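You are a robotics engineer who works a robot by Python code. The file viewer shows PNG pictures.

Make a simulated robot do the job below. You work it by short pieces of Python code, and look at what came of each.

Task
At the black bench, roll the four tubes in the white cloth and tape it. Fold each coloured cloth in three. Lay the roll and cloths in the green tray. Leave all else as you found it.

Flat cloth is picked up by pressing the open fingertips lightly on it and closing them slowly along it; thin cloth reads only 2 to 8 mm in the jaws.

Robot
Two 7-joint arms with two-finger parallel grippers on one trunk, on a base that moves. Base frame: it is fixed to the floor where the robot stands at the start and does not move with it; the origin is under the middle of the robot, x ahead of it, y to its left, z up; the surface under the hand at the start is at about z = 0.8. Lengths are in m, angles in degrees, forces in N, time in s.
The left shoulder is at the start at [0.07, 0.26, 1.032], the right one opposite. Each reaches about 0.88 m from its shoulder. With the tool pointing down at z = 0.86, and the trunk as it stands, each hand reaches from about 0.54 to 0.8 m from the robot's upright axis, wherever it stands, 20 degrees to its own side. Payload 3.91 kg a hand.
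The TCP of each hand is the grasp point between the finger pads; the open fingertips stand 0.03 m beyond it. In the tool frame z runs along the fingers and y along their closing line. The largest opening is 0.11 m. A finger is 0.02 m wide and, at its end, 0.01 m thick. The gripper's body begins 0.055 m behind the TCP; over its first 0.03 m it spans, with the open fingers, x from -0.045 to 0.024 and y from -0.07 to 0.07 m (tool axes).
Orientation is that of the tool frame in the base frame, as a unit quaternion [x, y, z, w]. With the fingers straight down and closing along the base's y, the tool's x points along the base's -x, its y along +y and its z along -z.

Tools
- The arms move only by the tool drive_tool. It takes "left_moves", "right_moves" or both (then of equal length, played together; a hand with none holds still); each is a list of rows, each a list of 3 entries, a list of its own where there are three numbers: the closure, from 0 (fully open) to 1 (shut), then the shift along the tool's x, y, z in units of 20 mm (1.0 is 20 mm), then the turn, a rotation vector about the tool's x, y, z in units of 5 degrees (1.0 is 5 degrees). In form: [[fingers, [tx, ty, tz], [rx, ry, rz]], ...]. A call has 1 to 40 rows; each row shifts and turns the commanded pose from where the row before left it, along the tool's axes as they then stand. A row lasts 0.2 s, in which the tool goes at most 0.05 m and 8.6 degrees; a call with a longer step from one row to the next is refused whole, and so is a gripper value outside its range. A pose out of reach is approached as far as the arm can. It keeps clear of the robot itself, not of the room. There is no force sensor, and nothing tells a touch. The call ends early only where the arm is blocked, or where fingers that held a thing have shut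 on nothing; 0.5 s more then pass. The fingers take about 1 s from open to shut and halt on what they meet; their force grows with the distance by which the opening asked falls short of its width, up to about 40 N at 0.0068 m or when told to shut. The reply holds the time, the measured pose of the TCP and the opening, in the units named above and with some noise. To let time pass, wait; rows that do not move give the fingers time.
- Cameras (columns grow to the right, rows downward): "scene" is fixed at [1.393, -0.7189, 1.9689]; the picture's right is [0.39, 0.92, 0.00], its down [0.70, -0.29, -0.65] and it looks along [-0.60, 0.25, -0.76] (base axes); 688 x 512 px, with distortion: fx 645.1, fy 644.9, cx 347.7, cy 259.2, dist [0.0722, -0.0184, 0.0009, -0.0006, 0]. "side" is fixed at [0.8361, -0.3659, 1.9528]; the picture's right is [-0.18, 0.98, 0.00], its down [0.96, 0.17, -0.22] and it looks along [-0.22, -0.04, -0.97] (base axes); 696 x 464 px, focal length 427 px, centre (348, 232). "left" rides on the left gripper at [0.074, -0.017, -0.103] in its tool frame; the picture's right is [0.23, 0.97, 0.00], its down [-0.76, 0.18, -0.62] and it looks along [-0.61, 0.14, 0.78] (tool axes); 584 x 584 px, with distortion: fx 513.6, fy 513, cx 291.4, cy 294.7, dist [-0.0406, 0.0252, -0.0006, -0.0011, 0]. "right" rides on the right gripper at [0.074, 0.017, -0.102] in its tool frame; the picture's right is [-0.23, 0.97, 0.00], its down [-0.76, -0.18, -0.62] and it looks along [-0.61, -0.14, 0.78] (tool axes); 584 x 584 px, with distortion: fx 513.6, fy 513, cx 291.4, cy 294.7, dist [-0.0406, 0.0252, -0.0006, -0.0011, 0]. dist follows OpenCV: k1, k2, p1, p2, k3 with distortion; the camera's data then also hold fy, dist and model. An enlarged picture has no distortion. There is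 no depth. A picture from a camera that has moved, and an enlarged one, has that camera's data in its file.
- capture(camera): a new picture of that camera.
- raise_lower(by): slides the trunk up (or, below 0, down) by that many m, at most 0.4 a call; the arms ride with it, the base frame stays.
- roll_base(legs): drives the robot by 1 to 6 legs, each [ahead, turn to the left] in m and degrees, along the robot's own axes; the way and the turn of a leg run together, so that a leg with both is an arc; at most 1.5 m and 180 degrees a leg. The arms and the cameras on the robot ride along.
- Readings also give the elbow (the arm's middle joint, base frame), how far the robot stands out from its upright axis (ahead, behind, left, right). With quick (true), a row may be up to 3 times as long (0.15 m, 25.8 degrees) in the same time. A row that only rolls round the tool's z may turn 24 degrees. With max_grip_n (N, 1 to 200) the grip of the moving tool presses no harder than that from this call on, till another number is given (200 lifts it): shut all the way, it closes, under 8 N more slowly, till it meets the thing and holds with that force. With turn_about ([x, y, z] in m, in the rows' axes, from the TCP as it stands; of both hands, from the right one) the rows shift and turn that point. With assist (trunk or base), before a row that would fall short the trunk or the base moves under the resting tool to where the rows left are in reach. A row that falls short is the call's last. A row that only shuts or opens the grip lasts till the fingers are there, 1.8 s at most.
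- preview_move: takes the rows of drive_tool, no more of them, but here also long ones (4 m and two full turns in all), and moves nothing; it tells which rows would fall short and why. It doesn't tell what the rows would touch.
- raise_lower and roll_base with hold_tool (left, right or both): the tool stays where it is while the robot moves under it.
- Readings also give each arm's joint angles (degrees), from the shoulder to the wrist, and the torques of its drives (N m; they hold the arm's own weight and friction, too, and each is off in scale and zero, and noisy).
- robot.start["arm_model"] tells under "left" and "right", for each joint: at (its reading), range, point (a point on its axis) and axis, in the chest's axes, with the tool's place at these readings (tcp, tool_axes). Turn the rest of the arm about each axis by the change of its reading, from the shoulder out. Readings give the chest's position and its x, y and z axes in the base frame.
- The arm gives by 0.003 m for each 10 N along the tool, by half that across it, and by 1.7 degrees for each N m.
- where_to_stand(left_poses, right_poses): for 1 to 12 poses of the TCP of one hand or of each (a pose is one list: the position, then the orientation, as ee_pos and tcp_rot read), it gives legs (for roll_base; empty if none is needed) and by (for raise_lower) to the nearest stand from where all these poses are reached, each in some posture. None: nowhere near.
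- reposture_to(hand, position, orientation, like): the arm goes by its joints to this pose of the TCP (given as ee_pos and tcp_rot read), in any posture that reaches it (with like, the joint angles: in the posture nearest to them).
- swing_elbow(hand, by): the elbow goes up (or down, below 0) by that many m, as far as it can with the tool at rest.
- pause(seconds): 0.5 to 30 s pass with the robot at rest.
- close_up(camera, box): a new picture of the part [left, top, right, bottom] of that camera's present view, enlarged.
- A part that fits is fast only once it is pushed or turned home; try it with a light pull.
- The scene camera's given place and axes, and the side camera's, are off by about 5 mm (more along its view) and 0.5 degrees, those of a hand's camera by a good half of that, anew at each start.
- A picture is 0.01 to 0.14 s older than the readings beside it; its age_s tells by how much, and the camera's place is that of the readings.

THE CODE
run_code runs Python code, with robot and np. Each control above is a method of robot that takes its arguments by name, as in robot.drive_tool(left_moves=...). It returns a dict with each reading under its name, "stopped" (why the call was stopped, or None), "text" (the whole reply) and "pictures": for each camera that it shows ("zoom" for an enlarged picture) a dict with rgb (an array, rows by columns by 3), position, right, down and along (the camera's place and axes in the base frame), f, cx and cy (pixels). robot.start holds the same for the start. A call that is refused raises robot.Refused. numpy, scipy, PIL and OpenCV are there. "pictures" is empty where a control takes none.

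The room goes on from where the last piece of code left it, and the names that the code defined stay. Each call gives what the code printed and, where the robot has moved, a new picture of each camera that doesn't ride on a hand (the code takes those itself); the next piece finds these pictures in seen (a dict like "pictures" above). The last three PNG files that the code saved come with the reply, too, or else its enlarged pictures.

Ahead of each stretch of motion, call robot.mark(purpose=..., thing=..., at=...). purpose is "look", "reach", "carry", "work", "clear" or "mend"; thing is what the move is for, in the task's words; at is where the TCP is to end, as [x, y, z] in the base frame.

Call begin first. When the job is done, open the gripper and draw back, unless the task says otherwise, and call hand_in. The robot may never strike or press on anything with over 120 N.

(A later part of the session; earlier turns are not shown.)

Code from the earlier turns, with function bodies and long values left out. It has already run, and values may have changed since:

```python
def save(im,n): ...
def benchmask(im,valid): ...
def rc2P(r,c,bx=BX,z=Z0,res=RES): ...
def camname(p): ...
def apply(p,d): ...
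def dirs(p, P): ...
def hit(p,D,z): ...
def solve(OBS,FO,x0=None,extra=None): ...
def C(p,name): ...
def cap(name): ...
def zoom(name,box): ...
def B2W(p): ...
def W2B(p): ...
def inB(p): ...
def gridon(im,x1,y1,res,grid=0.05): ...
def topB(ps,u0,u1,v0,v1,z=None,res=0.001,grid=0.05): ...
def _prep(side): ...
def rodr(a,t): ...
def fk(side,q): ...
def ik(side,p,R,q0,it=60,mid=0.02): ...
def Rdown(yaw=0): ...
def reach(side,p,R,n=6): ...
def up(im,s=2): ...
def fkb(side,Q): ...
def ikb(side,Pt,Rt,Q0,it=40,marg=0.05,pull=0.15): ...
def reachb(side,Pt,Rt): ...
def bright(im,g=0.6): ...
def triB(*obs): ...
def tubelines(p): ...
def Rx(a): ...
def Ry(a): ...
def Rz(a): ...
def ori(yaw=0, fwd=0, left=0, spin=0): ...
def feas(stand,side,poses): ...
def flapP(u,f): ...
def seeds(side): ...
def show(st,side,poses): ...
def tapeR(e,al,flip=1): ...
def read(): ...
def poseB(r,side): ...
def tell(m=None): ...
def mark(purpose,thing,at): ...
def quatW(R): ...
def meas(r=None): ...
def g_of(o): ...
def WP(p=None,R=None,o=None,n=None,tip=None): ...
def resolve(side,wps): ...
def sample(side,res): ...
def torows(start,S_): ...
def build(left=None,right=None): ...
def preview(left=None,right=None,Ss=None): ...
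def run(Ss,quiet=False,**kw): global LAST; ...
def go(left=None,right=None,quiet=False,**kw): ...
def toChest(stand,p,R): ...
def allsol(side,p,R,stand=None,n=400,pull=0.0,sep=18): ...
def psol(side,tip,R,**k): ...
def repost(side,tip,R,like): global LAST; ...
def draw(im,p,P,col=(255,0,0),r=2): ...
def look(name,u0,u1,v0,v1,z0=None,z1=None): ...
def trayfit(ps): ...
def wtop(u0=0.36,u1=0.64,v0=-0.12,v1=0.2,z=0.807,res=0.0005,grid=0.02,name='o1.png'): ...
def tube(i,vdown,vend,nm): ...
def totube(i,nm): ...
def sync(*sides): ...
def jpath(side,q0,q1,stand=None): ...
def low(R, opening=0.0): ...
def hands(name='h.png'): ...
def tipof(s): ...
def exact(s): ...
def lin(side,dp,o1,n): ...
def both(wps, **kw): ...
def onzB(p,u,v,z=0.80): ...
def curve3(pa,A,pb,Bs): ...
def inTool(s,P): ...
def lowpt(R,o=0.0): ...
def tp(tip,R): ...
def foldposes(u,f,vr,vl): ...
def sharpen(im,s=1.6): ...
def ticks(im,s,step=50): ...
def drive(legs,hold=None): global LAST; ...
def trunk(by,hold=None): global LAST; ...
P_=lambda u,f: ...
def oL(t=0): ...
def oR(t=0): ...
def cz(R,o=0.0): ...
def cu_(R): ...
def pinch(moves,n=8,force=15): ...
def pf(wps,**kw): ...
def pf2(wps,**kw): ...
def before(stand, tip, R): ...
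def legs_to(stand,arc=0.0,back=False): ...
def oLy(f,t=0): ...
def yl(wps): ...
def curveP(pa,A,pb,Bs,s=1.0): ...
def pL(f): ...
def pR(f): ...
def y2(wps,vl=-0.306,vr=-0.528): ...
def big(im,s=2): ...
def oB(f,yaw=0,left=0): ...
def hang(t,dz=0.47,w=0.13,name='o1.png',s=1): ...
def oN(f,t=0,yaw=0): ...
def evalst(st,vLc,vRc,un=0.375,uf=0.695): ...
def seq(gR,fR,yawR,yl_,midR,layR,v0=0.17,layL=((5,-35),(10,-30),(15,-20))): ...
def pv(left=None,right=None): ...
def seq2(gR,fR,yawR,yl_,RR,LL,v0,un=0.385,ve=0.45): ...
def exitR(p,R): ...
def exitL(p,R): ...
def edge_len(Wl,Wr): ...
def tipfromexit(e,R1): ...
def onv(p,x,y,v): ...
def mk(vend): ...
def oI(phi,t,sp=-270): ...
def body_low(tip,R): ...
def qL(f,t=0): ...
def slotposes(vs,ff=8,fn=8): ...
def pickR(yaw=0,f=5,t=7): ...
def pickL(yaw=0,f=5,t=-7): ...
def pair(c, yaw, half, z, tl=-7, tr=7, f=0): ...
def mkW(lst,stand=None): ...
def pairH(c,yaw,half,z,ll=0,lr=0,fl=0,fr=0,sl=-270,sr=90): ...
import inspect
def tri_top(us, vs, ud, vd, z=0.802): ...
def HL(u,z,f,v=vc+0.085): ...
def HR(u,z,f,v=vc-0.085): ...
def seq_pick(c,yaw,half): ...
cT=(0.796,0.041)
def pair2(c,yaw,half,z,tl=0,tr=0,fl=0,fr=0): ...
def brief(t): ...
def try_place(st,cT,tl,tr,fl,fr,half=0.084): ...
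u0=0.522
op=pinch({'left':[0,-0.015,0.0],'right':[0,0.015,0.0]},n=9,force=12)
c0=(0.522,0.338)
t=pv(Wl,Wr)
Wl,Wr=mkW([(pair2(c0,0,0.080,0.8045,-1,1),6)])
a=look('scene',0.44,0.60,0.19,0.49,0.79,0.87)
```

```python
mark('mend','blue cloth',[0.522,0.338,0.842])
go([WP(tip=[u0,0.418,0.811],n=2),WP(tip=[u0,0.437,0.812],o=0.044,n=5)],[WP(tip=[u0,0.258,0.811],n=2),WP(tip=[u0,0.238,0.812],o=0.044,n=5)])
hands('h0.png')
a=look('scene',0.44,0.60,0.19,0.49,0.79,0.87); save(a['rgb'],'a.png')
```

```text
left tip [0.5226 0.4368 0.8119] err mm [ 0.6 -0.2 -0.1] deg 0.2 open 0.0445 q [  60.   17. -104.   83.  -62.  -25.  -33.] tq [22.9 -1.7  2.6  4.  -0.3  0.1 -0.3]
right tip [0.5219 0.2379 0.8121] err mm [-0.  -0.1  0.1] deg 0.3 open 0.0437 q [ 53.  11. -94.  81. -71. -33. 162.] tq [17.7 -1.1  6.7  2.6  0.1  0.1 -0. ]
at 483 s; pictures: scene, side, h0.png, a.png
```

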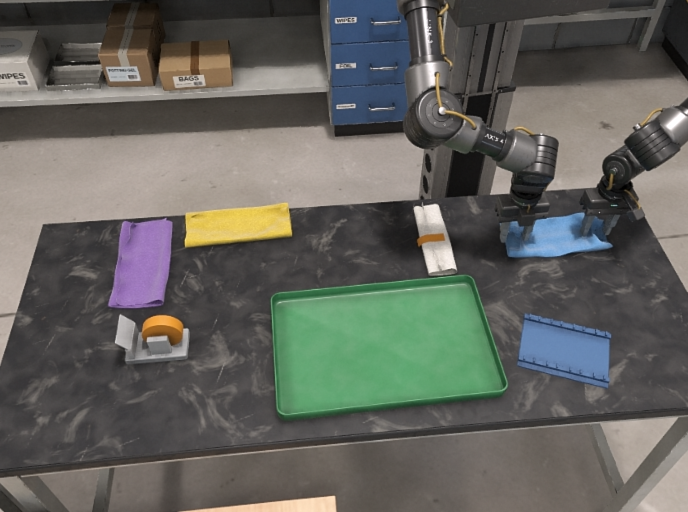

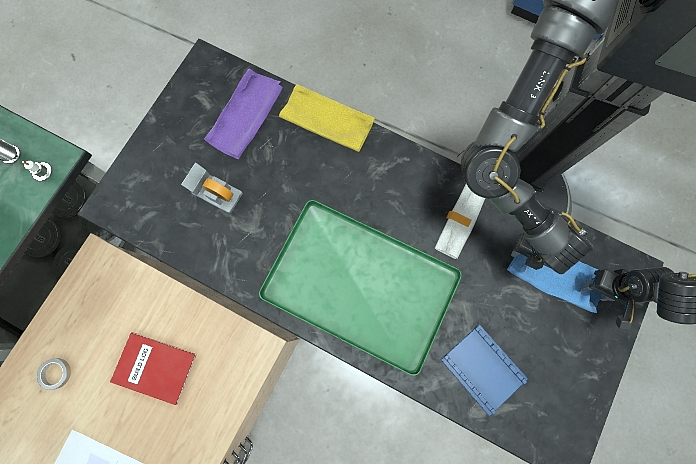

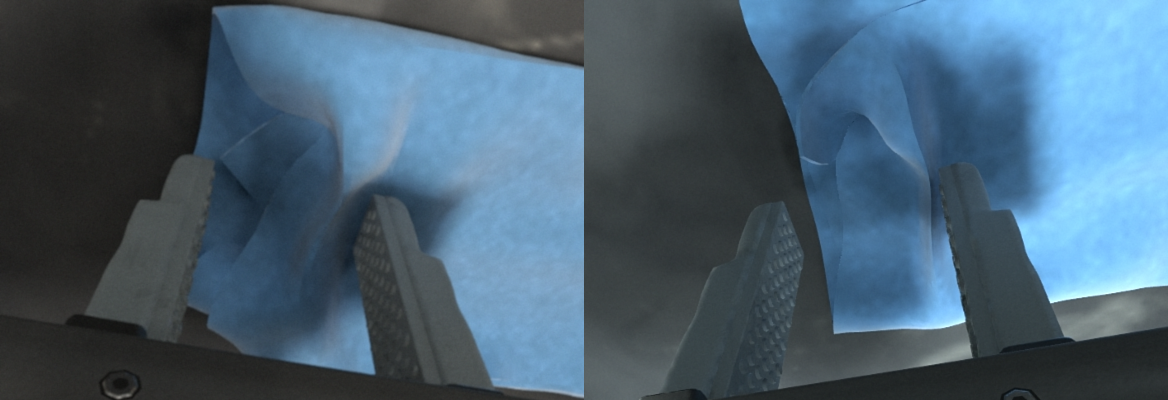

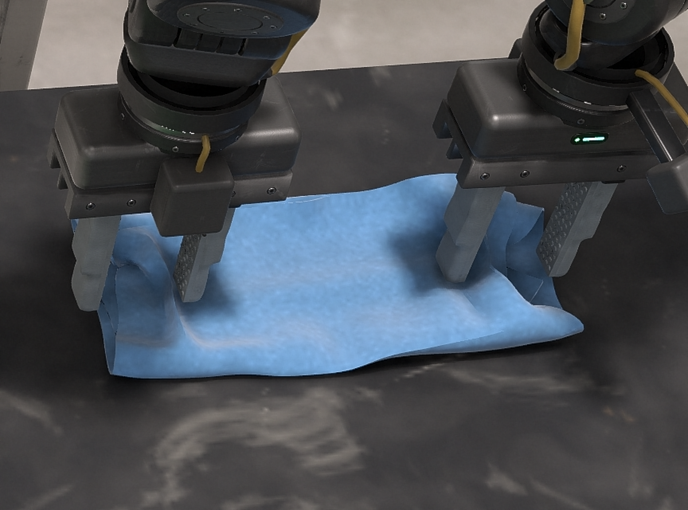

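```python
mark('mend','blue cloth',[0.522,0.338,0.86])
Wl=[WP(tip=[u0,0.439,0.8062],R=pickL(0,0,0),n=2),WP(tip=[u0,0.485,0.8055],n=7),WP(tip=[u0,0.480,0.83],n=2),WP(tip=[u0,0.455,0.84],R=pickL(0,0,-4),o=0.046,n=3)]
Wr=[WP(tip=[u0,0.237,0.8058],R=pickR(0,0,0),n=2),WP(tip=[u0,0.192,0.8050],n=7),WP(tip=[u0,0.197,0.83],n=2),WP(tip=[u0,0.225,0.84],R=pickR(0,0,4),o=0.046,n=3)]
t=pv(Wl,Wr); print(t[:200])
if 'every row' in t:
    go(Wl,Wr)
    a,b=wtop(0.42,0.62,0.17,0.52,z=0.805,res=0.0005,name='o1.png')
    hands('h0.png')
    save(a['rgb'],'a.png')
```

```text
every row is in reach
left tip [0.5224 0.4551 0.8404] err mm [0.5 0.  0.4] deg 0.3 open 0.0445 q [  63.   22. -104.   90.  -62.  -23.  -32.] tq [22.6 -0.9  2.7  3.6 -0.1  0.1 -0.4]
right tip [0.5218 0.2251 0.8406] err mm [-0.4  0.1  0.6] deg 0.5 open 0.0467 q [ 55.  16. -92.  90. -72. -33. 165.] tq [17.3  1.   6.8  3.4  0.3  0.   0. ]
at 487 s; pictures: scene, side, o1.png, h0.png, a.png
```

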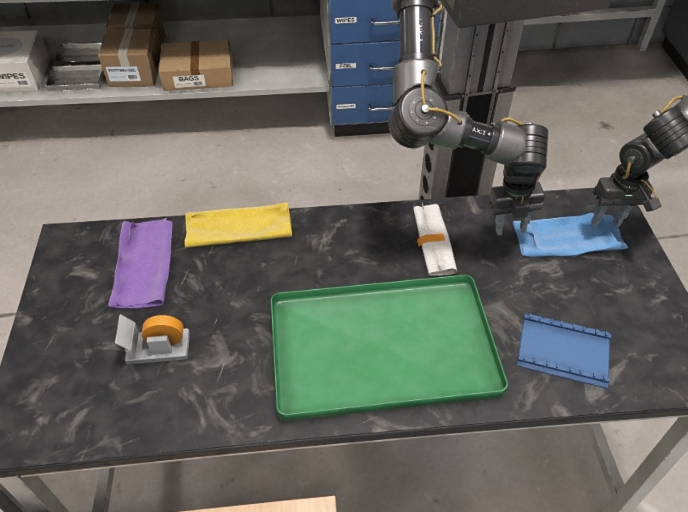

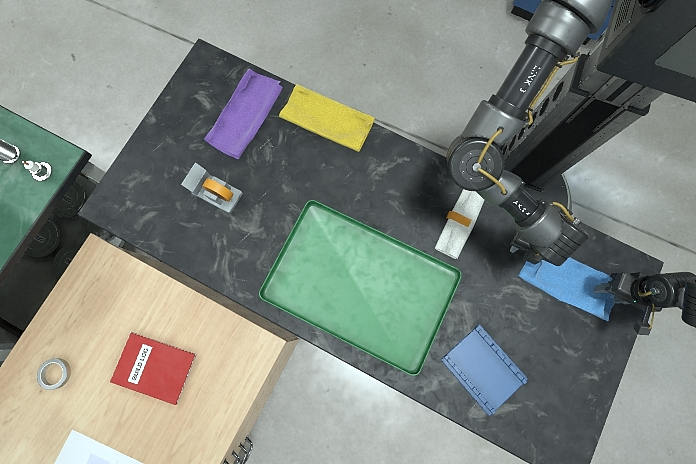

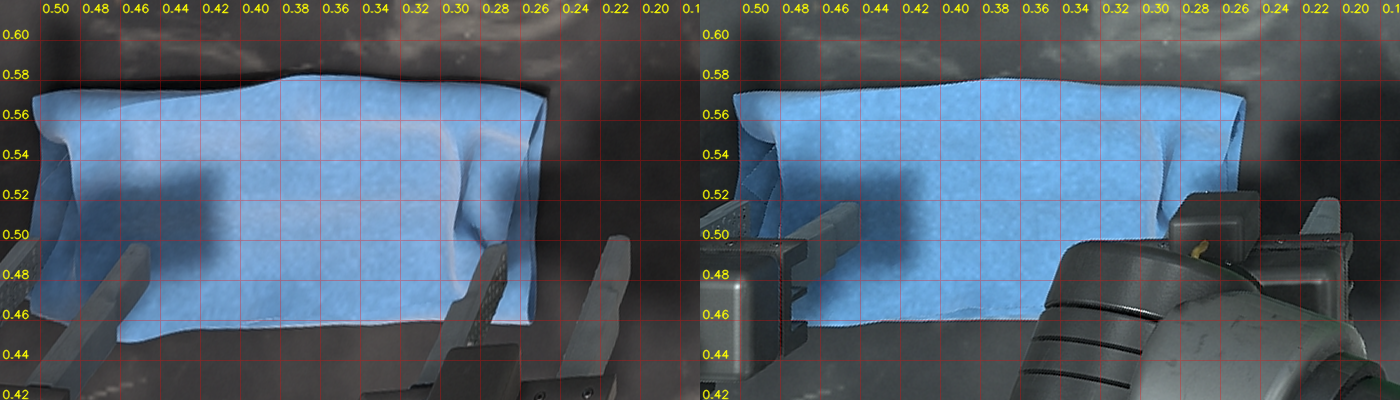

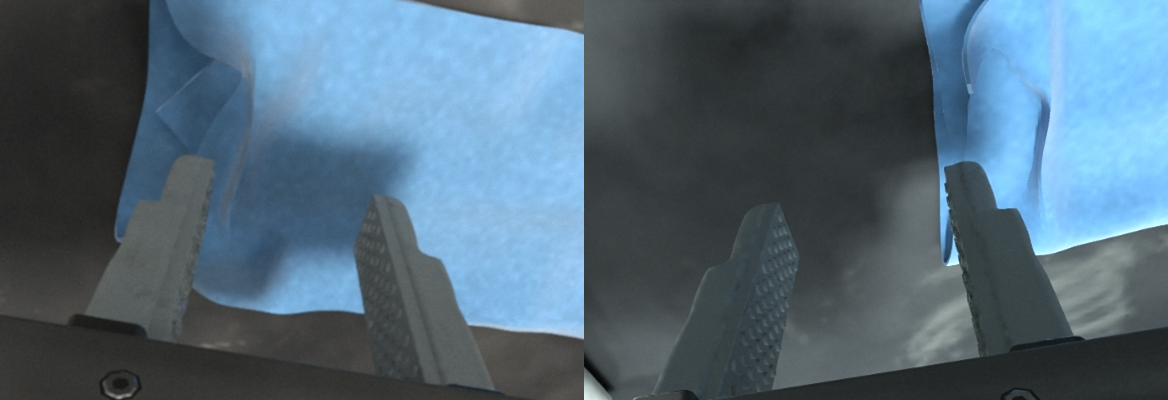

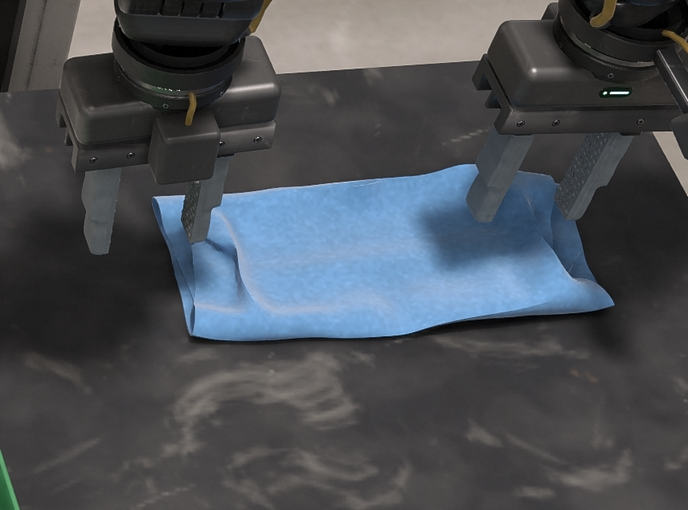

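```python
def push_pose(side,corner,yaw,o,h=0.0037,cap_=11,f=0):
    # corner: where the inner finger's pad edge bears (x,y,z); left hand grips the +v end, right hand the -v end (turned by yaw)
    oo=max(o,0.005); th=min(np.degrees(np.arcsin(h/(oo+0.01))),cap_)
    R=ori(yaw,f,-th,-180) if side=='left' else ori(yaw,f,th,0)
    yin=R[:,1]          # both tools' y points to the packet's middle
    return np.array(corner)-oo/2*yin,R
for s in('left','right'): print(s,push_pose(s,[0,0,0],0,0.05)[1][:,1].round(3))
ZB={'left':0.7997,'right':0.7992}
O0={'left':0.054,'right':0.053}; VIN={'left':0.451,'right':0.302}; U0=0.518
def corner(s,dz): return [U0,VIN[s],ZB[s]+0.0037+dz]
W={}
for s in('left','right'):
    t1,R=push_pose(s,corner(s,0.012),0,O0[s]); t2,_=push_pose(s,corner(s,-0.002),0,O0[s])
    W[s]=[WP(tip=t1+[0,0,0.012],R=R,o=O0[s],n=4),WP(tip=t1,n=1),WP(tip=t2,n=3)]
ext={s:[WP(tip=push_pose(s,corner(s,-0.002),0,0)[0],R=push_pose(s,corner(s,-0.002),0,0)[1],o=0,n=8)] for s in W}
t=pv(W['left']+ext['left'],W['right']+ext['right']); print(t[:200])
c0=(U0,0.3765)
for k in [(-10,4,0,0),(-12,4,-6,6),(-15,0,-6,6),(-10,8,-8,8)]: print(k,try_place((0.235,0.10,8,1.31),cT,*k,half=0.077))
if 'every row' in t:
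    mark('reach','blue cloth',[U0,0.376,0.832])
    go(W['left'],W['right'])
    m=meas()
    for s in W:
        p,R,o=m[s]; tp_=p+0.03*R[:,2]; print(s,'tilt',np.degrees(R[2,1]).round(2),'outer low z',(tp_-(o/2+0.01)*R[:,1]).round(4),'inner z',(tp_+o/2*R[:,1]).round(4))
    hands('h0.png')
    a=look('scene',0.44,0.60,0.22,0.53,0.79,0.87); save(a['rgb'],'a.png')
```

```text
left [ 0.    -0.998  0.062]
right [0.    0.998 0.062]
every row is in reach
(-10, 4, 0, 0) OK
(-12, 4, -6, 6) OK
(-15, 0, -6, 6) OK
(-10, 8, -8, 8) OK
left tip [0.5187 0.4783 0.8029] err mm [0.8 0.3 3.1] deg 0.5 open 0.0543 q [  60.   23. -105.   85.  -57.  -23.  -40.] tq [19.7 -0.6  1.   3.2  0.1  0.2 -0.3]
right tip [0.5177 0.2759 0.8014] err mm [-0.3  0.3  2. ] deg 0.3 open 0.0517 q [ 52.   7. -95.  76. -66. -33. 160.] tq [15.  -2.5  5.6  2.6  0.4  0.4 -0.1]
left tilt 3.14 outer low z [0.519  0.5154 0.8009] inner z [0.5185 0.4512 0.8044]
right tilt 3.37 outer low z [0.5179 0.2401 0.7992] inner z [0.5176 0.3017 0.8029]
at 489 s; pictures: scene, side, h0.png, a.png
```

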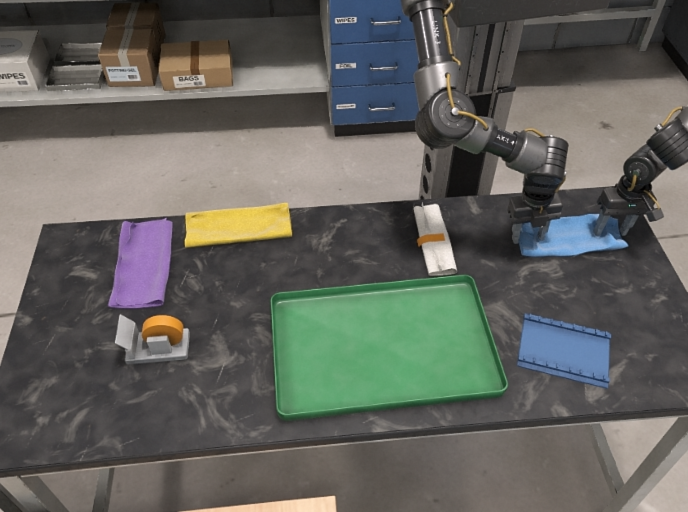

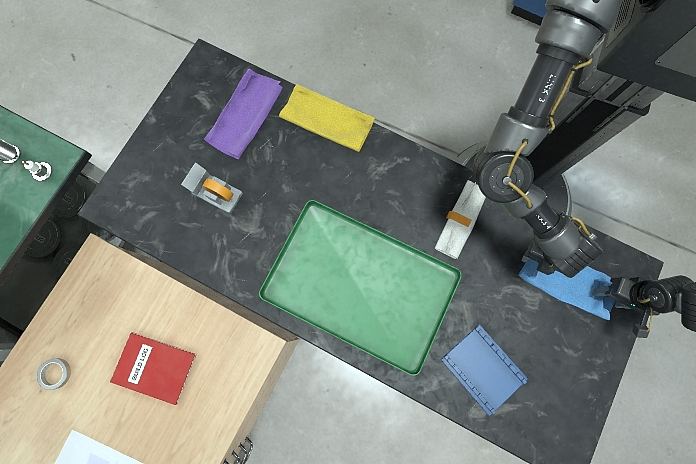

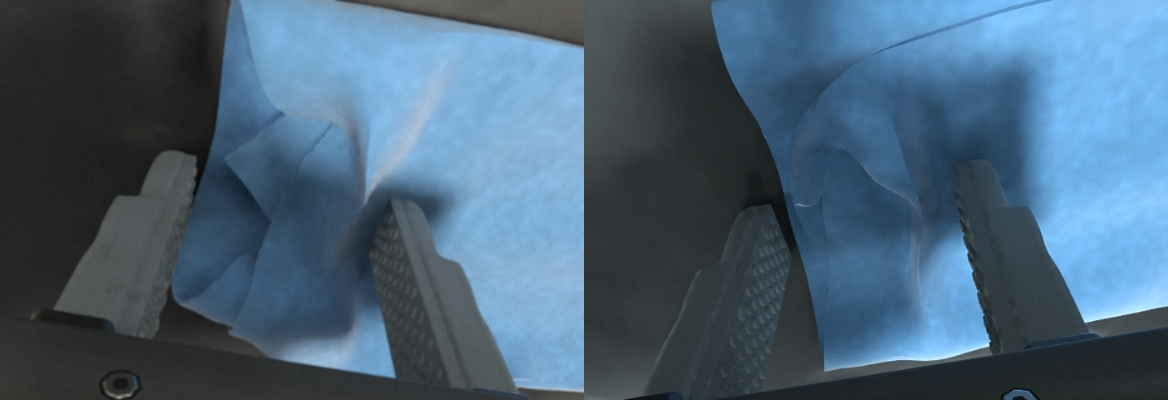

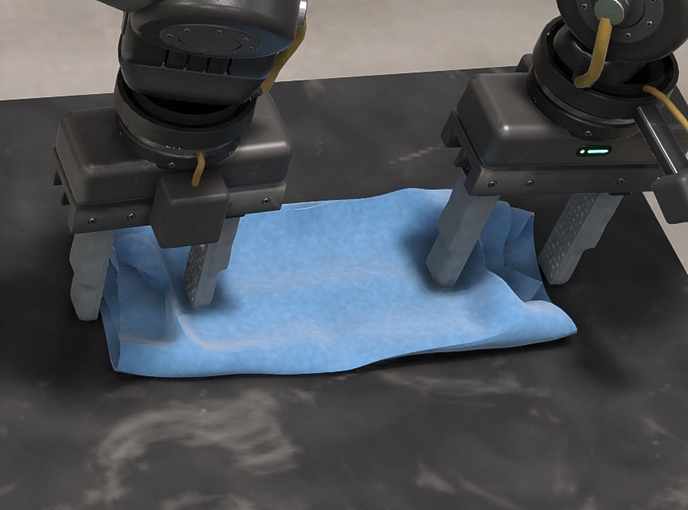

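```python
HH={'left':0.0049,'right':0.0038}
def stroke(f0,f1,n,cor,yaw,O0,HH,f=0):
    Ss={}
    for s in cor:
        Ss[s]=[]
        for k in range(n+1):
            o=O0[s]*(f0+(f1-f0)*k/n); t_,R=push_pose(s,cor[s],yaw,o,HH[s],cap_=12,f=f); Ss[s].append((t_-0.03*R[:,2],R,g_of(o)))
    return Ss
cor={s:[U0,VIN[s],ZB[s]+HH[s]-0.0022] for s in HH}
mark('reach','blue cloth',[U0,0.376,0.832])
run(stroke(1,0.5,6,cor,0,O0,HH),max_grip_n=15)
def contact():
    m=meas()
    for s in ('left','right'):
        p,R,o=m[s]; tp_=p+0.03*R[:,2]; print(s,'tilt',np.degrees(np.arcsin(R[2,1])).round(2),'outer low',(tp_-(o/2+0.01)*R[:,1]).round(4),'inner',(tp_+o/2*R[:,1]).round(4))
contact()
hands('h0.png')
a=look('scene',0.44,0.60,0.22,0.53,0.79,0.87); save(a['rgb'],'a.png')
```

```text
left tip [0.5182 0.4648 0.803 ] err mm [0.3 0.1 2.5] deg 0.6 open 0.0258 q [  59.   24. -104.   85.  -54.  -21.  -42.] tq [20.7 -0.2  1.5  3.4  0.   0.2 -0.3]
right tip [0.5168 0.2888 0.8017] err mm [-1.1 -0.1  2.2] deg 0.3 open 0.0247 q [ 52.   7. -94.  76. -64. -32. 158.] tq [15.7 -2.8  6.3  2.5  0.4  0.3 -0.1]
left tilt 7.11 outer low [0.5183 0.4875 0.8002] inner [0.5181 0.452  0.8046]
right tilt 6.13 outer low [0.5169 0.2666 0.7993] inner [0.5168 0.3011 0.803 ]
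at 491 s; pictures: scene, side, h0.png, a.png
```

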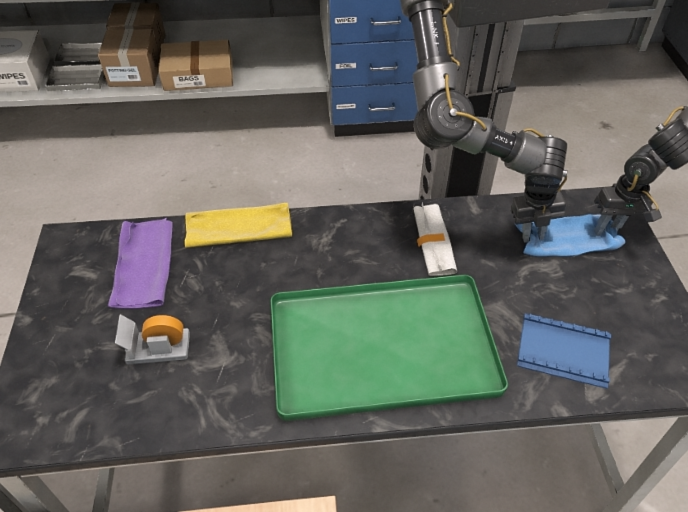

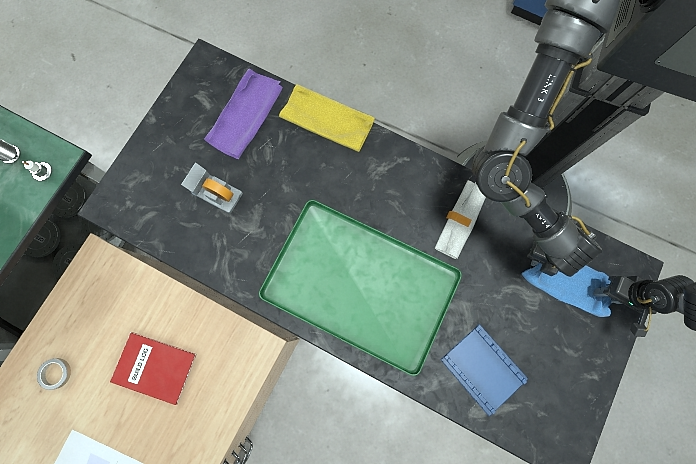

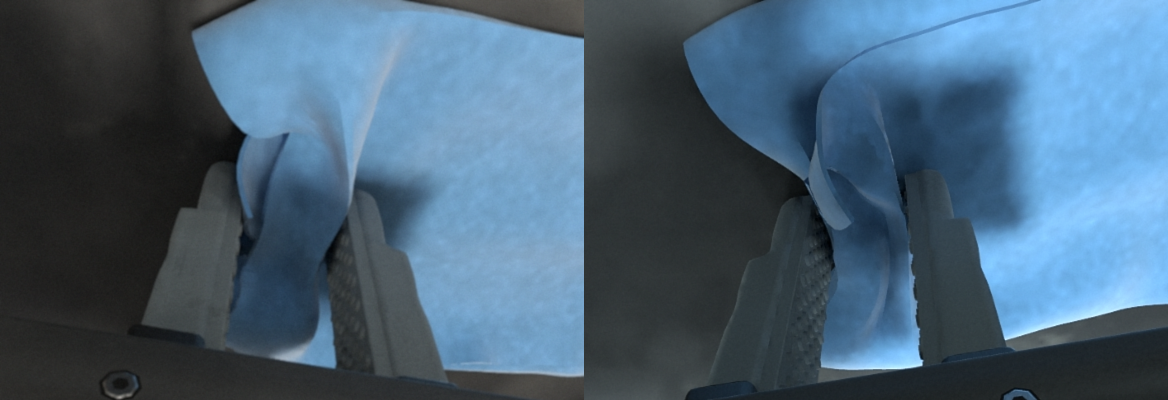

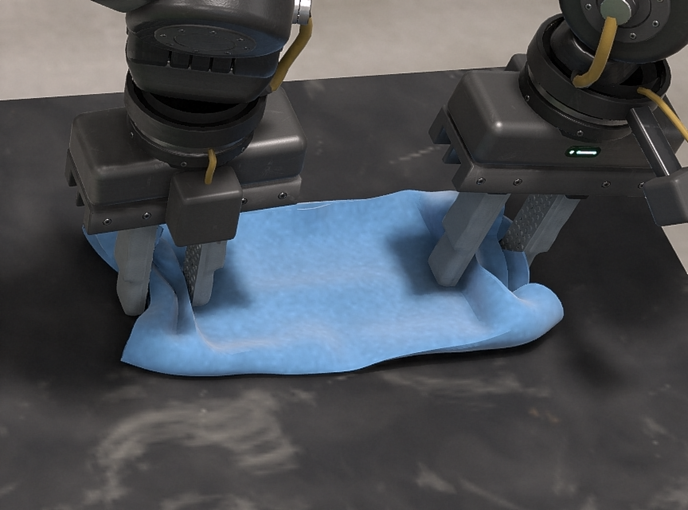

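```python
Ss=stroke(0.5,0.0,7,cor,0,O0,HH)
for s in Ss: Ss[s]=Ss[s][1:]+[Ss[s][-1]]*2
run(Ss,max_grip_n=15); contact()
hands('h0.png')
m=meas(); print(m['left'][2],m['right'][2])
c0=(U0,0.3765)
Wl,Wr=mkW([(pair2(c0,0,0.074,0.85,-10,10),6)]); t=pv(Wl,Wr); print(t[:200])
if 'every row' in t and min(m['left'][2],m['right'][2])>0.002:
    mark('carry','blue cloth',[U0,0.376,0.88])
    go(Wl,Wr)
    hands('h1.png')
    a=look('scene',0.44,0.60,0.22,0.53,0.79,0.87); save(a['rgb'],'a.png')
```

```text
left tip [0.5182 0.452  0.8041] err mm [ 0.2 -1.5  2.3] deg 0.3 open 0.0049 q [  58.   26. -103.   85.  -50.  -18.  -45.] tq [20.6  0.5  1.2  3.5 -0.3 -0.1 -0.3]
right tip [0.5173 0.3001 0.8022] err mm [-0.7  0.4  1.9] deg 0.4 open 0.0061 q [ 51.  10. -94.  79. -56. -30. 153.] tq [16.6 -0.1  5.5  2.7  0.4 -0.  -0.1]
left tilt 11.95 outer low [0.5183 0.4642 0.8016] inner [0.5182 0.4496 0.8047]
right tilt 12.42 outer low [0.5173 0.2874 0.7994] inner [0.5173 0.3031 0.8029]
0.0049 0.0061
every row is in reach
left tip [0.5184 0.4506 0.8499] err mm [ 0.5  0.1 -0. ] deg 0.3 open 0.0049 q [  62.   26. -101.   93.  -58.  -20.  -36.] tq [22.7 -0.2  3.   4.  -0.1  0.2 -0.3]
right tip [0.5171 0.3023 0.8513] err mm [-0.9 -0.2  1.3] deg 0.1 open 0.0057 q [ 55.   9. -91.  86. -68. -32. 164.] tq [17.7 -2.   7.2  2.7  0.4  0.4 -0.2]
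at 495 s; pictures: scene, side, h0.png, h1.png, a.png
```

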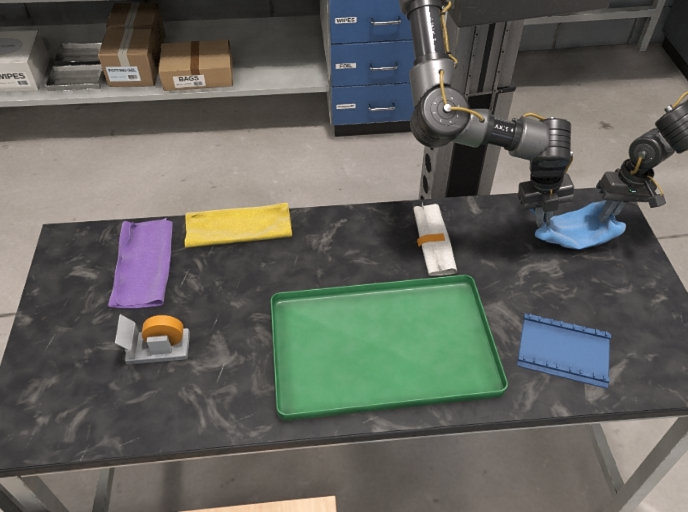

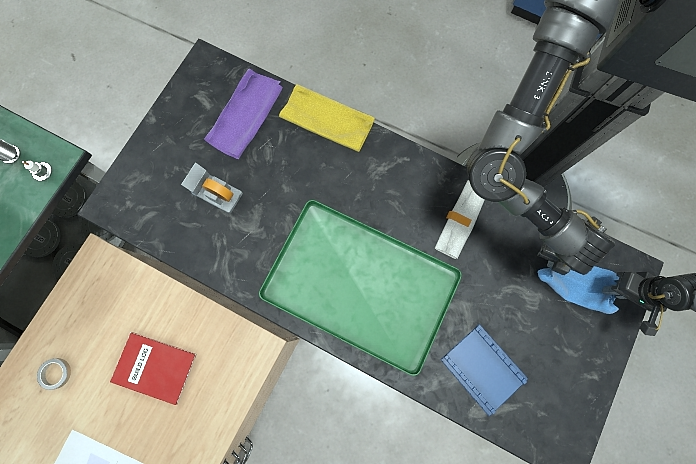

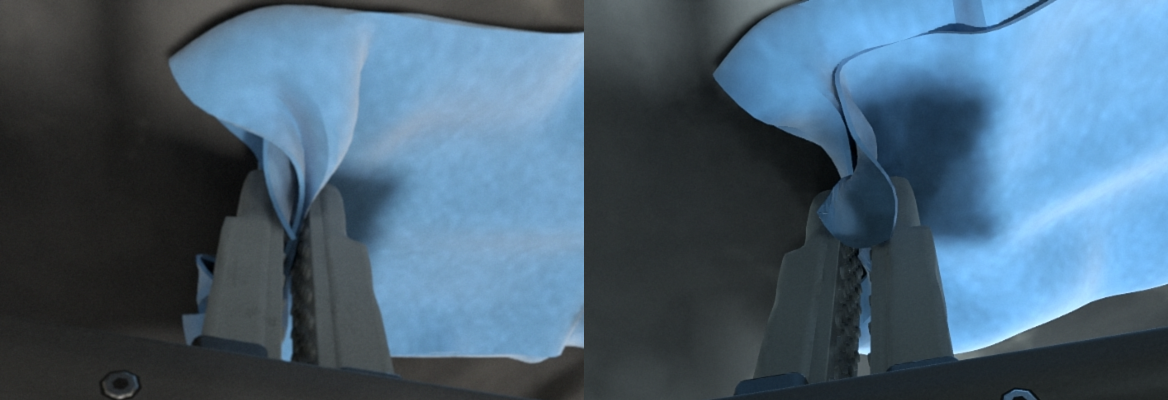

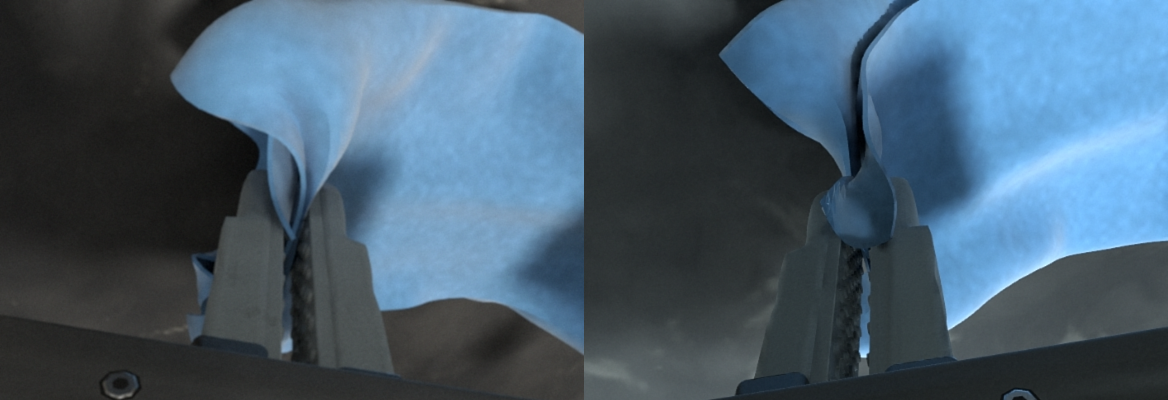

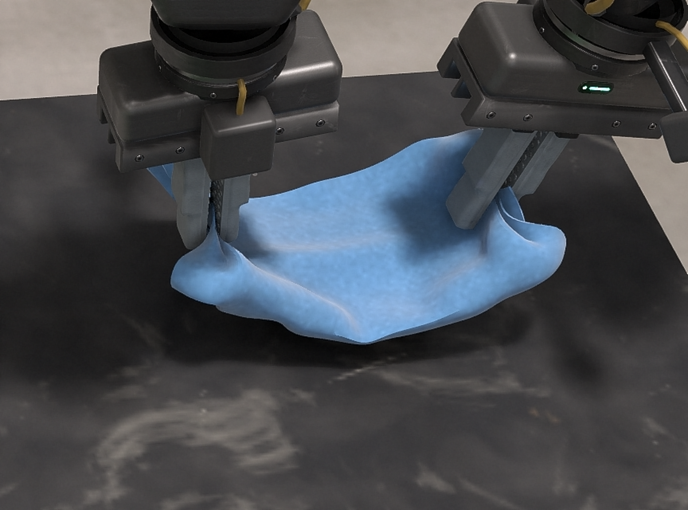

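```python
def legs3(stand,h1):
    s0=meas()['stand']; d=np.array(stand[:2])-np.array(s0[:2]); e=lambda a:np.array([np.cos(np.radians(a)),np.sin(np.radians(a))])
    L1,c=np.linalg.solve(np.stack([e(h1),e((h1+stand[2])/2)],1),d); h=np.radians(stand[2]-h1)/2
    return [[0,h1-s0[2]],[L1,0],[c*(h/np.sin(h) if abs(h)>1e-6 else 1),stand[2]-h1]]
stB=(0.235,0.10,8,1.31); cT=(0.791,0.039); K=(-12,6,-5,5)
Wl,Wr=mkW([(pair2((0.53,0.36),8,0.074,0.91,-10,10),4),(pair2((0.59,0.30),48,0.074,0.97,-11,8,-2,2),9)])
W2l,W2r=mkW([(pair2(cT,91.5,0.074,0.90,*K),9)],stB)
W3l,W3r=mkW([(pair2(cT,91.5,0.077,0.806,*K),5),(pair2(cT,91.5,0.115,0.808,*K),3),(pair2(cT,91.5,0.115,0.87,*K),3)],stB)
t=pv(Wl+W2l+W3l,Wr+W2r+W3r); print(brief(t)); L=legs3(stB,-62); print(np.round(L,3))
if 'every row' in t:
    mark('carry','blue cloth',[cT[0],cT[1],0.836])
    go(Wl+W2l,Wr+W2r)
    drive(L); m=tell()
    a=look('scene',0.62,0.96,-0.12,0.2,0.80,1.02); save(a['rgb'],'a.png')
```

```text
r 30 : joint 3 at its end (1 is at the shoulder
[[  0.    -68.781]
 [  0.148   0.   ]
 [  0.069  70.   ]]
at 495 s; pictures: scene, side
```

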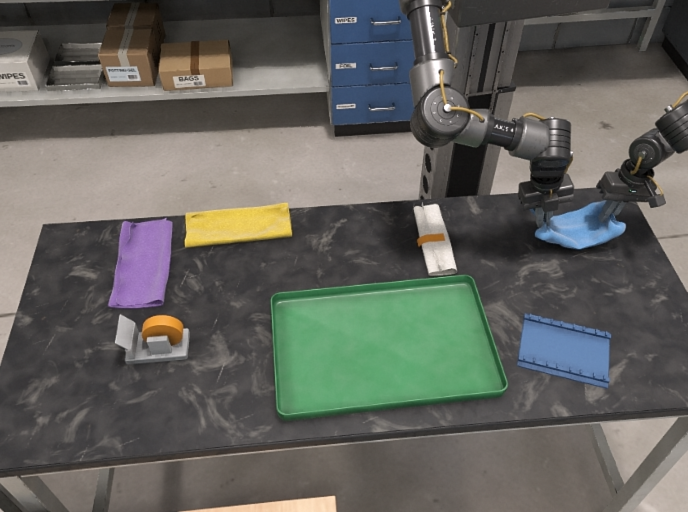

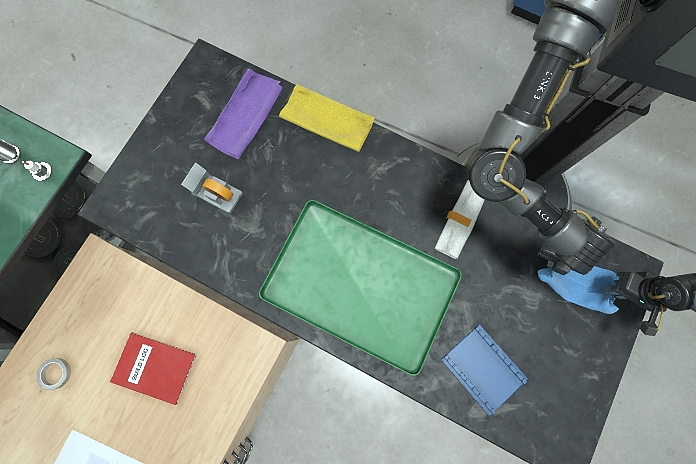

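```python
stB=(0.25,0.10,8,1.31); K2=(-6,0,-5,5)
W2l,W2r=mkW([(pair2(cT,91.5,0.074,0.90,*K),9)],stB)
W3l,W3r=mkW([(pair2(cT,91.5,0.077,0.806,*K),5),(pair2(cT,91.5,0.122,0.808,*K2),3),(pair2(cT,91.5,0.122,0.87,*K2),3)],stB)
t=pv(Wl+W2l+W3l,Wr+W2r+W3r); print(brief(t)); L=legs3(stB,-60); print(np.round(L,3))
if 'every row' in t:
    mark('carry','blue cloth',[cT[0],cT[1],0.836])
    go(Wl+W2l,Wr+W2r)
    drive(L); m=tell()
    a=look('scene',0.62,0.96,-0.12,0.2,0.80,1.02); save(a['rgb'],'a.png')
```

```text
OK
[[  0.    -66.781]
 [  0.146   0.   ]
 [  0.081  68.   ]]
left tip [0.573  0.1865 0.9922] err mm [-0.7 -0.6  0.1] deg 0.2 open 0.0049 q [  81.  -16. -104.   81.  -72.  -19.   88.] tq [23.9 -2.6  3.7  2.2 -0.2 -0.  -0.3]
right tip [0.7211 0.189  0.9927] err mm [-0.7  1.3  0.6] deg 0.2 open 0.0057 q [  87.   11. -114.   61.  -66.   16.   60.] tq [25.6  1.7  6.5 -1.6  0.1  0.1 -0. ]
left tcp [0.7125 0.0516 1.0212] tip [0.7187 0.0494 0.9919] z [ 0.21 -0.08 -0.98] y [0.98 0.05 0.2 ] open 0.0049 q [  81.  -15. -104.   80.  -72.  -18.   88.]
right tcp [0.8696 0.055  1.0223] tip [0.8664 0.0576 0.9926] z [-0.11  0.09 -0.99] y [-0.99 -0.06  0.1 ] open 0.0053 q [  87.   11. -113.   61.  -66.   17.   59.]
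stand [0.25  0.101 9.29  1.401] t 507.6
at 508 s; pictures: scene, side, a.png
```

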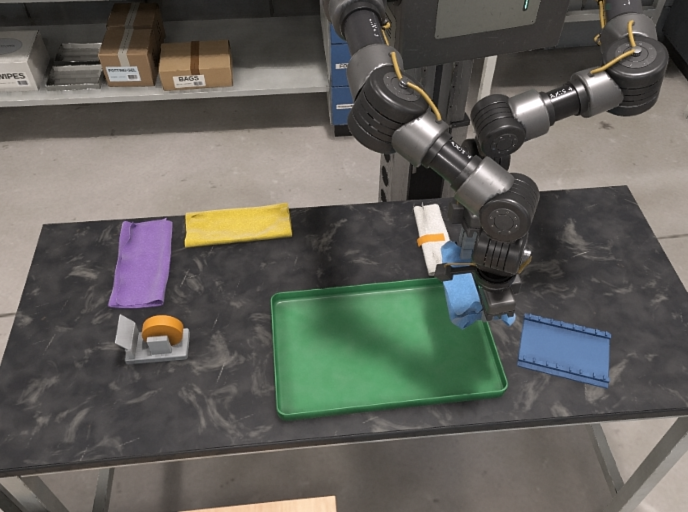

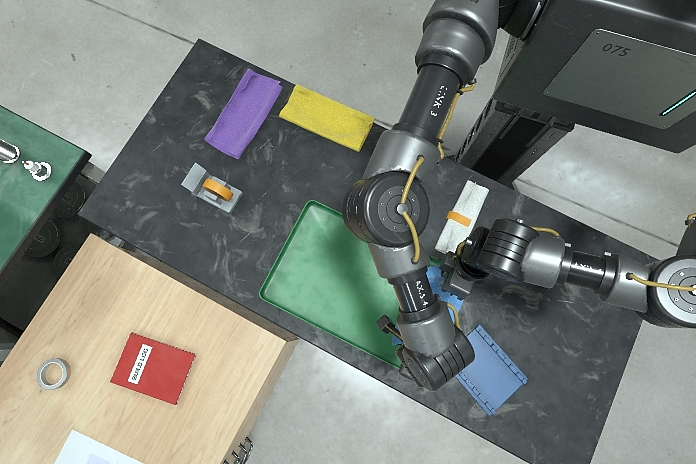

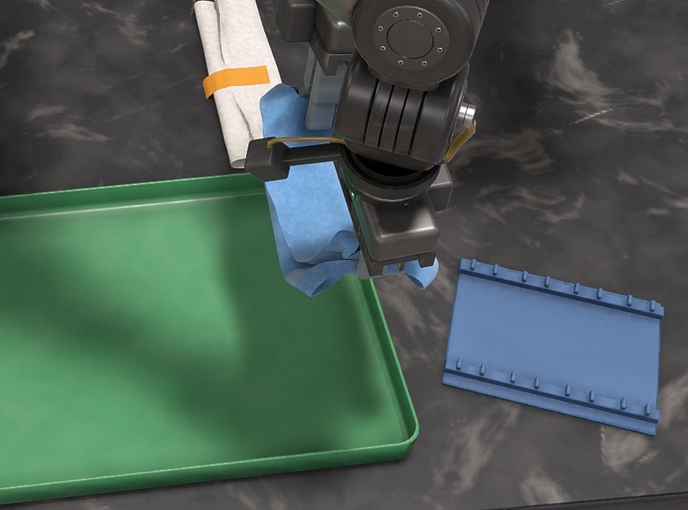

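```python
mark('carry','blue cloth',[cT[0],cT[1],0.836])
trunk(-0.09)
Wl,Wr=mkW([(pair2(cT,91.5,0.076,0.835,*K),5)])
W3l,W3r=mkW([(pair2(cT,91.5,0.077,0.809,*K),3),(pair2(cT,91.5,0.122,0.81,*K2),3),(pair2(cT,91.5,0.122,0.87,*K2),3)])
t=pv(Wl+W3l,Wr+W3r); print(brief(t))
if 'every row' in t:
    go(Wl,Wr); print(meas()['stand'])
    hands('h0.png')
    a=look('scene',0.62,0.96,-0.08,0.16,0.80,0.86); save(a['rgb'],'a.png')
    b=look('side',0.62,0.96,-0.08,0.16,0.80,0.86); save(b['rgb'],'b.png')
```

```text
OK
left tip [0.7154 0.0376 0.8341] err mm [ 0.3  0.5 -0.9] deg 0.1 open 0.0049 q [  74.  -18. -109.   72.  -65.  -22.   80.] tq [23.  -4.2  3.4  2.5 -0.1 -0.  -0.3]
right tip [0.8673 0.0416 0.8337] err mm [ 0.3  0.6 -1.3] deg 0.3 open 0.0053 q [  80.   10. -116.   54.  -61.   15.   56.] tq [24.2  1.7  6.5 -1.7  0.1  0.2  0. ]
(np.float64(0.2502756707052453), np.float64(0.10255120015406752), np.float64(9.278323283467838), np.float64(1.31))
at 511 s; pictures: scene, side, h0.png, a.png, b.png
```

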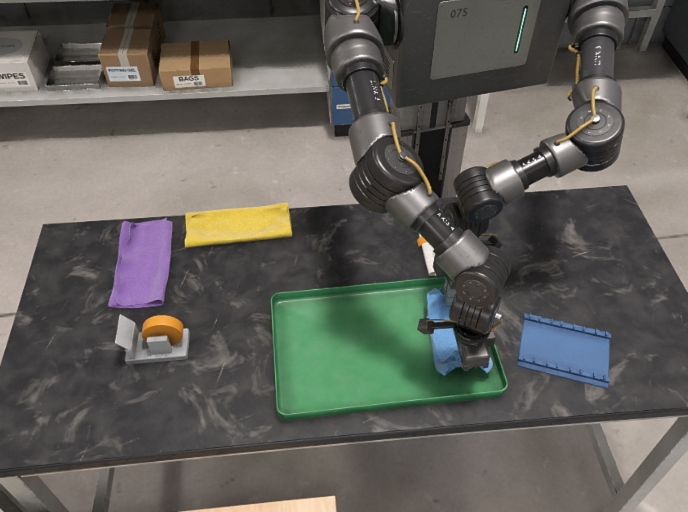

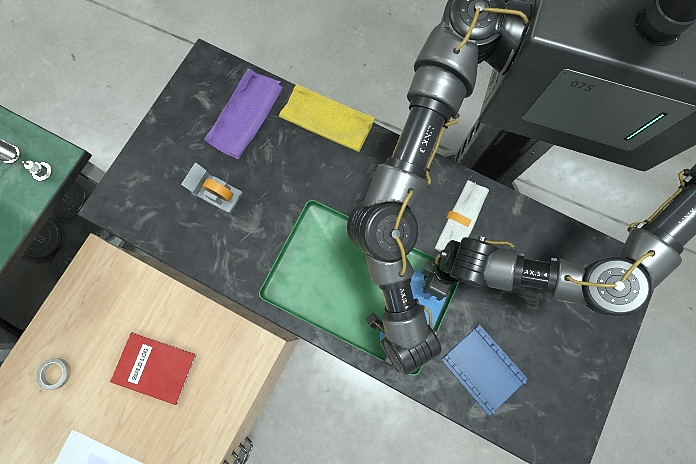

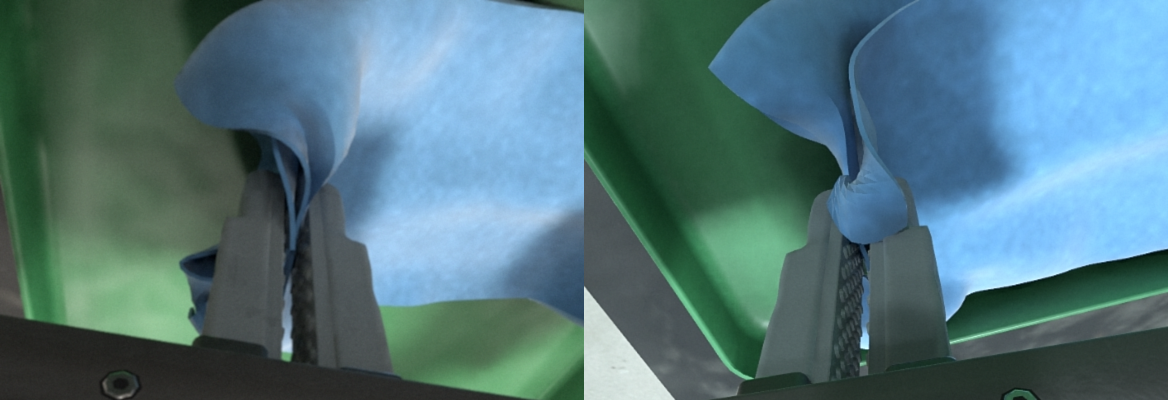

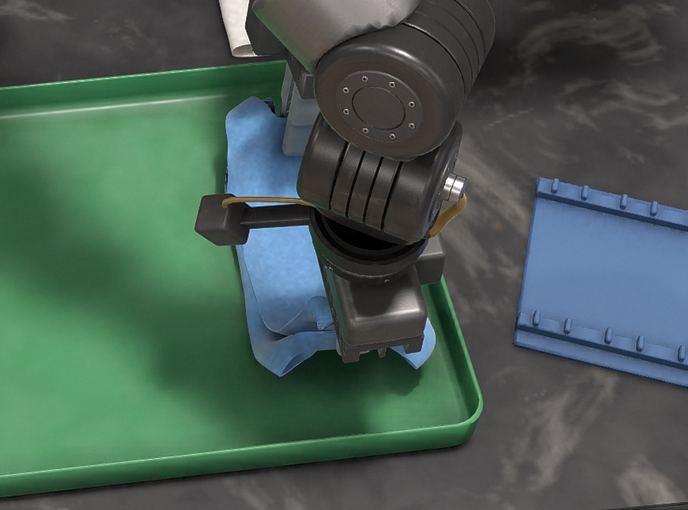

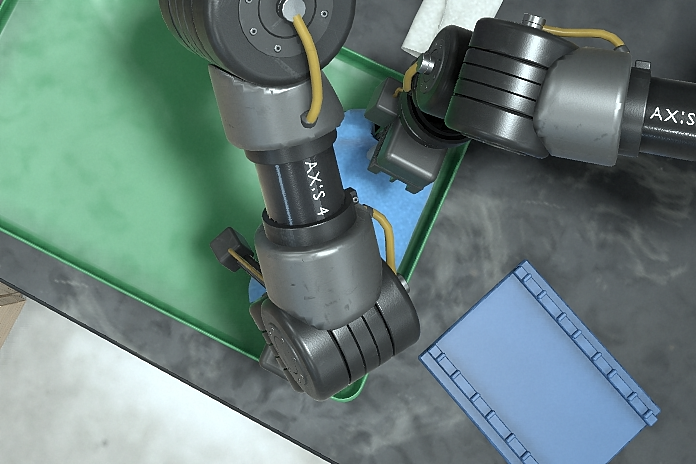

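```python
r_=cap('right'); l_=cap('left')
print('edge',onzB(r_,516,270,0.815),onzB(r_,580,250,0.812),'wall foot',onzB(r_,516,308,0.803),'rim',onzB(r_,516,322,0.825))
print('right side',onzB(l_,400,303,0.815),onzB(l_,520,300,0.812))
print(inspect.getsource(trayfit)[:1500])
```

```text
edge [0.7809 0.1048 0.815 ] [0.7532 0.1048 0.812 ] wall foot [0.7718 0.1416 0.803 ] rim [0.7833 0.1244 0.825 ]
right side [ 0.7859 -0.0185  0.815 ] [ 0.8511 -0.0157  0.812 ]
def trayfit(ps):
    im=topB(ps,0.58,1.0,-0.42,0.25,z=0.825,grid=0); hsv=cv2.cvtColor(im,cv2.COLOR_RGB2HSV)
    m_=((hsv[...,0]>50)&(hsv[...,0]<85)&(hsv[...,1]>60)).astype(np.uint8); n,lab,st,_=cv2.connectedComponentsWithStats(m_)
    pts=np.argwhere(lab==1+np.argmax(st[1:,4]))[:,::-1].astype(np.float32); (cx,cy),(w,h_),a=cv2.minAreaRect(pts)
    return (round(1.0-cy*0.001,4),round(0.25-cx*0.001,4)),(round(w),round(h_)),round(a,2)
at 511 s; pictures: none, as the robot has not moved
```

```python
mark('carry','blue cloth',[cT[0],cT[1],0.84])
Wl,Wr=mkW([(pair2(cT,91.5,0.078,0.8115,*K),4)]); go(Wl,Wr)
mark('clear','blue cloth',[cT[0],cT[1],0.84])
pl,pr=pair2(cT,91.5,0.098,0.8115,-4,2,-5,5)
Wl=[WP(tip=pl[0],R=pl[1],o=0.046,n=7)]; Wr=[WP(tip=pr[0],R=pr[1],o=0.046,n=7)]
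t=pv(Wl,Wr); print(brief(t))
if 'every row' in t:
    go(Wl,Wr)
hands('h0.png')
a=look('scene',0.62,0.96,-0.08,0.16,0.80,0.86); save(a['rgb'],'a.png')
```

```text
left tip [0.713  0.0373 0.8116] err mm [0.  0.2 0.1] deg 0.2 open 0.0049 q [  71.  -18. -111.   69.  -62.  -22.   78.] tq [21.9 -4.7  2.7  2.8 -0.2 -0.  -0.3]
right tip [0.8691 0.0414 0.8118] err mm [0.  0.4 0.3] deg 0.3 open 0.0053 q [  78.    8. -117.   49.  -60.   16.   54.] tq [22.8  1.2  5.1 -1.7  0.3  0.3 -0.2]
OK
left tip [0.6931 0.0363 0.8107] err mm [ 0.  -0.2 -0.8] deg 0.1 open 0.0456 q [  70.  -19. -109.   66.  -65.  -15.   76.] tq [22.  -4.8  2.7  3.  -0.2  0.1 -0.3]
right tip [0.8887 0.0411 0.8106] err mm [-0.3 -0.5 -0.9] deg 0.1 open 0.0464 q [  78.    8. -117.   48.  -57.   14.   53.] tq [23.7  0.1  5.  -2.4  0.2  0.2 -0.2]
at 514 s; pictures: scene, side, h0.png, a.png
```

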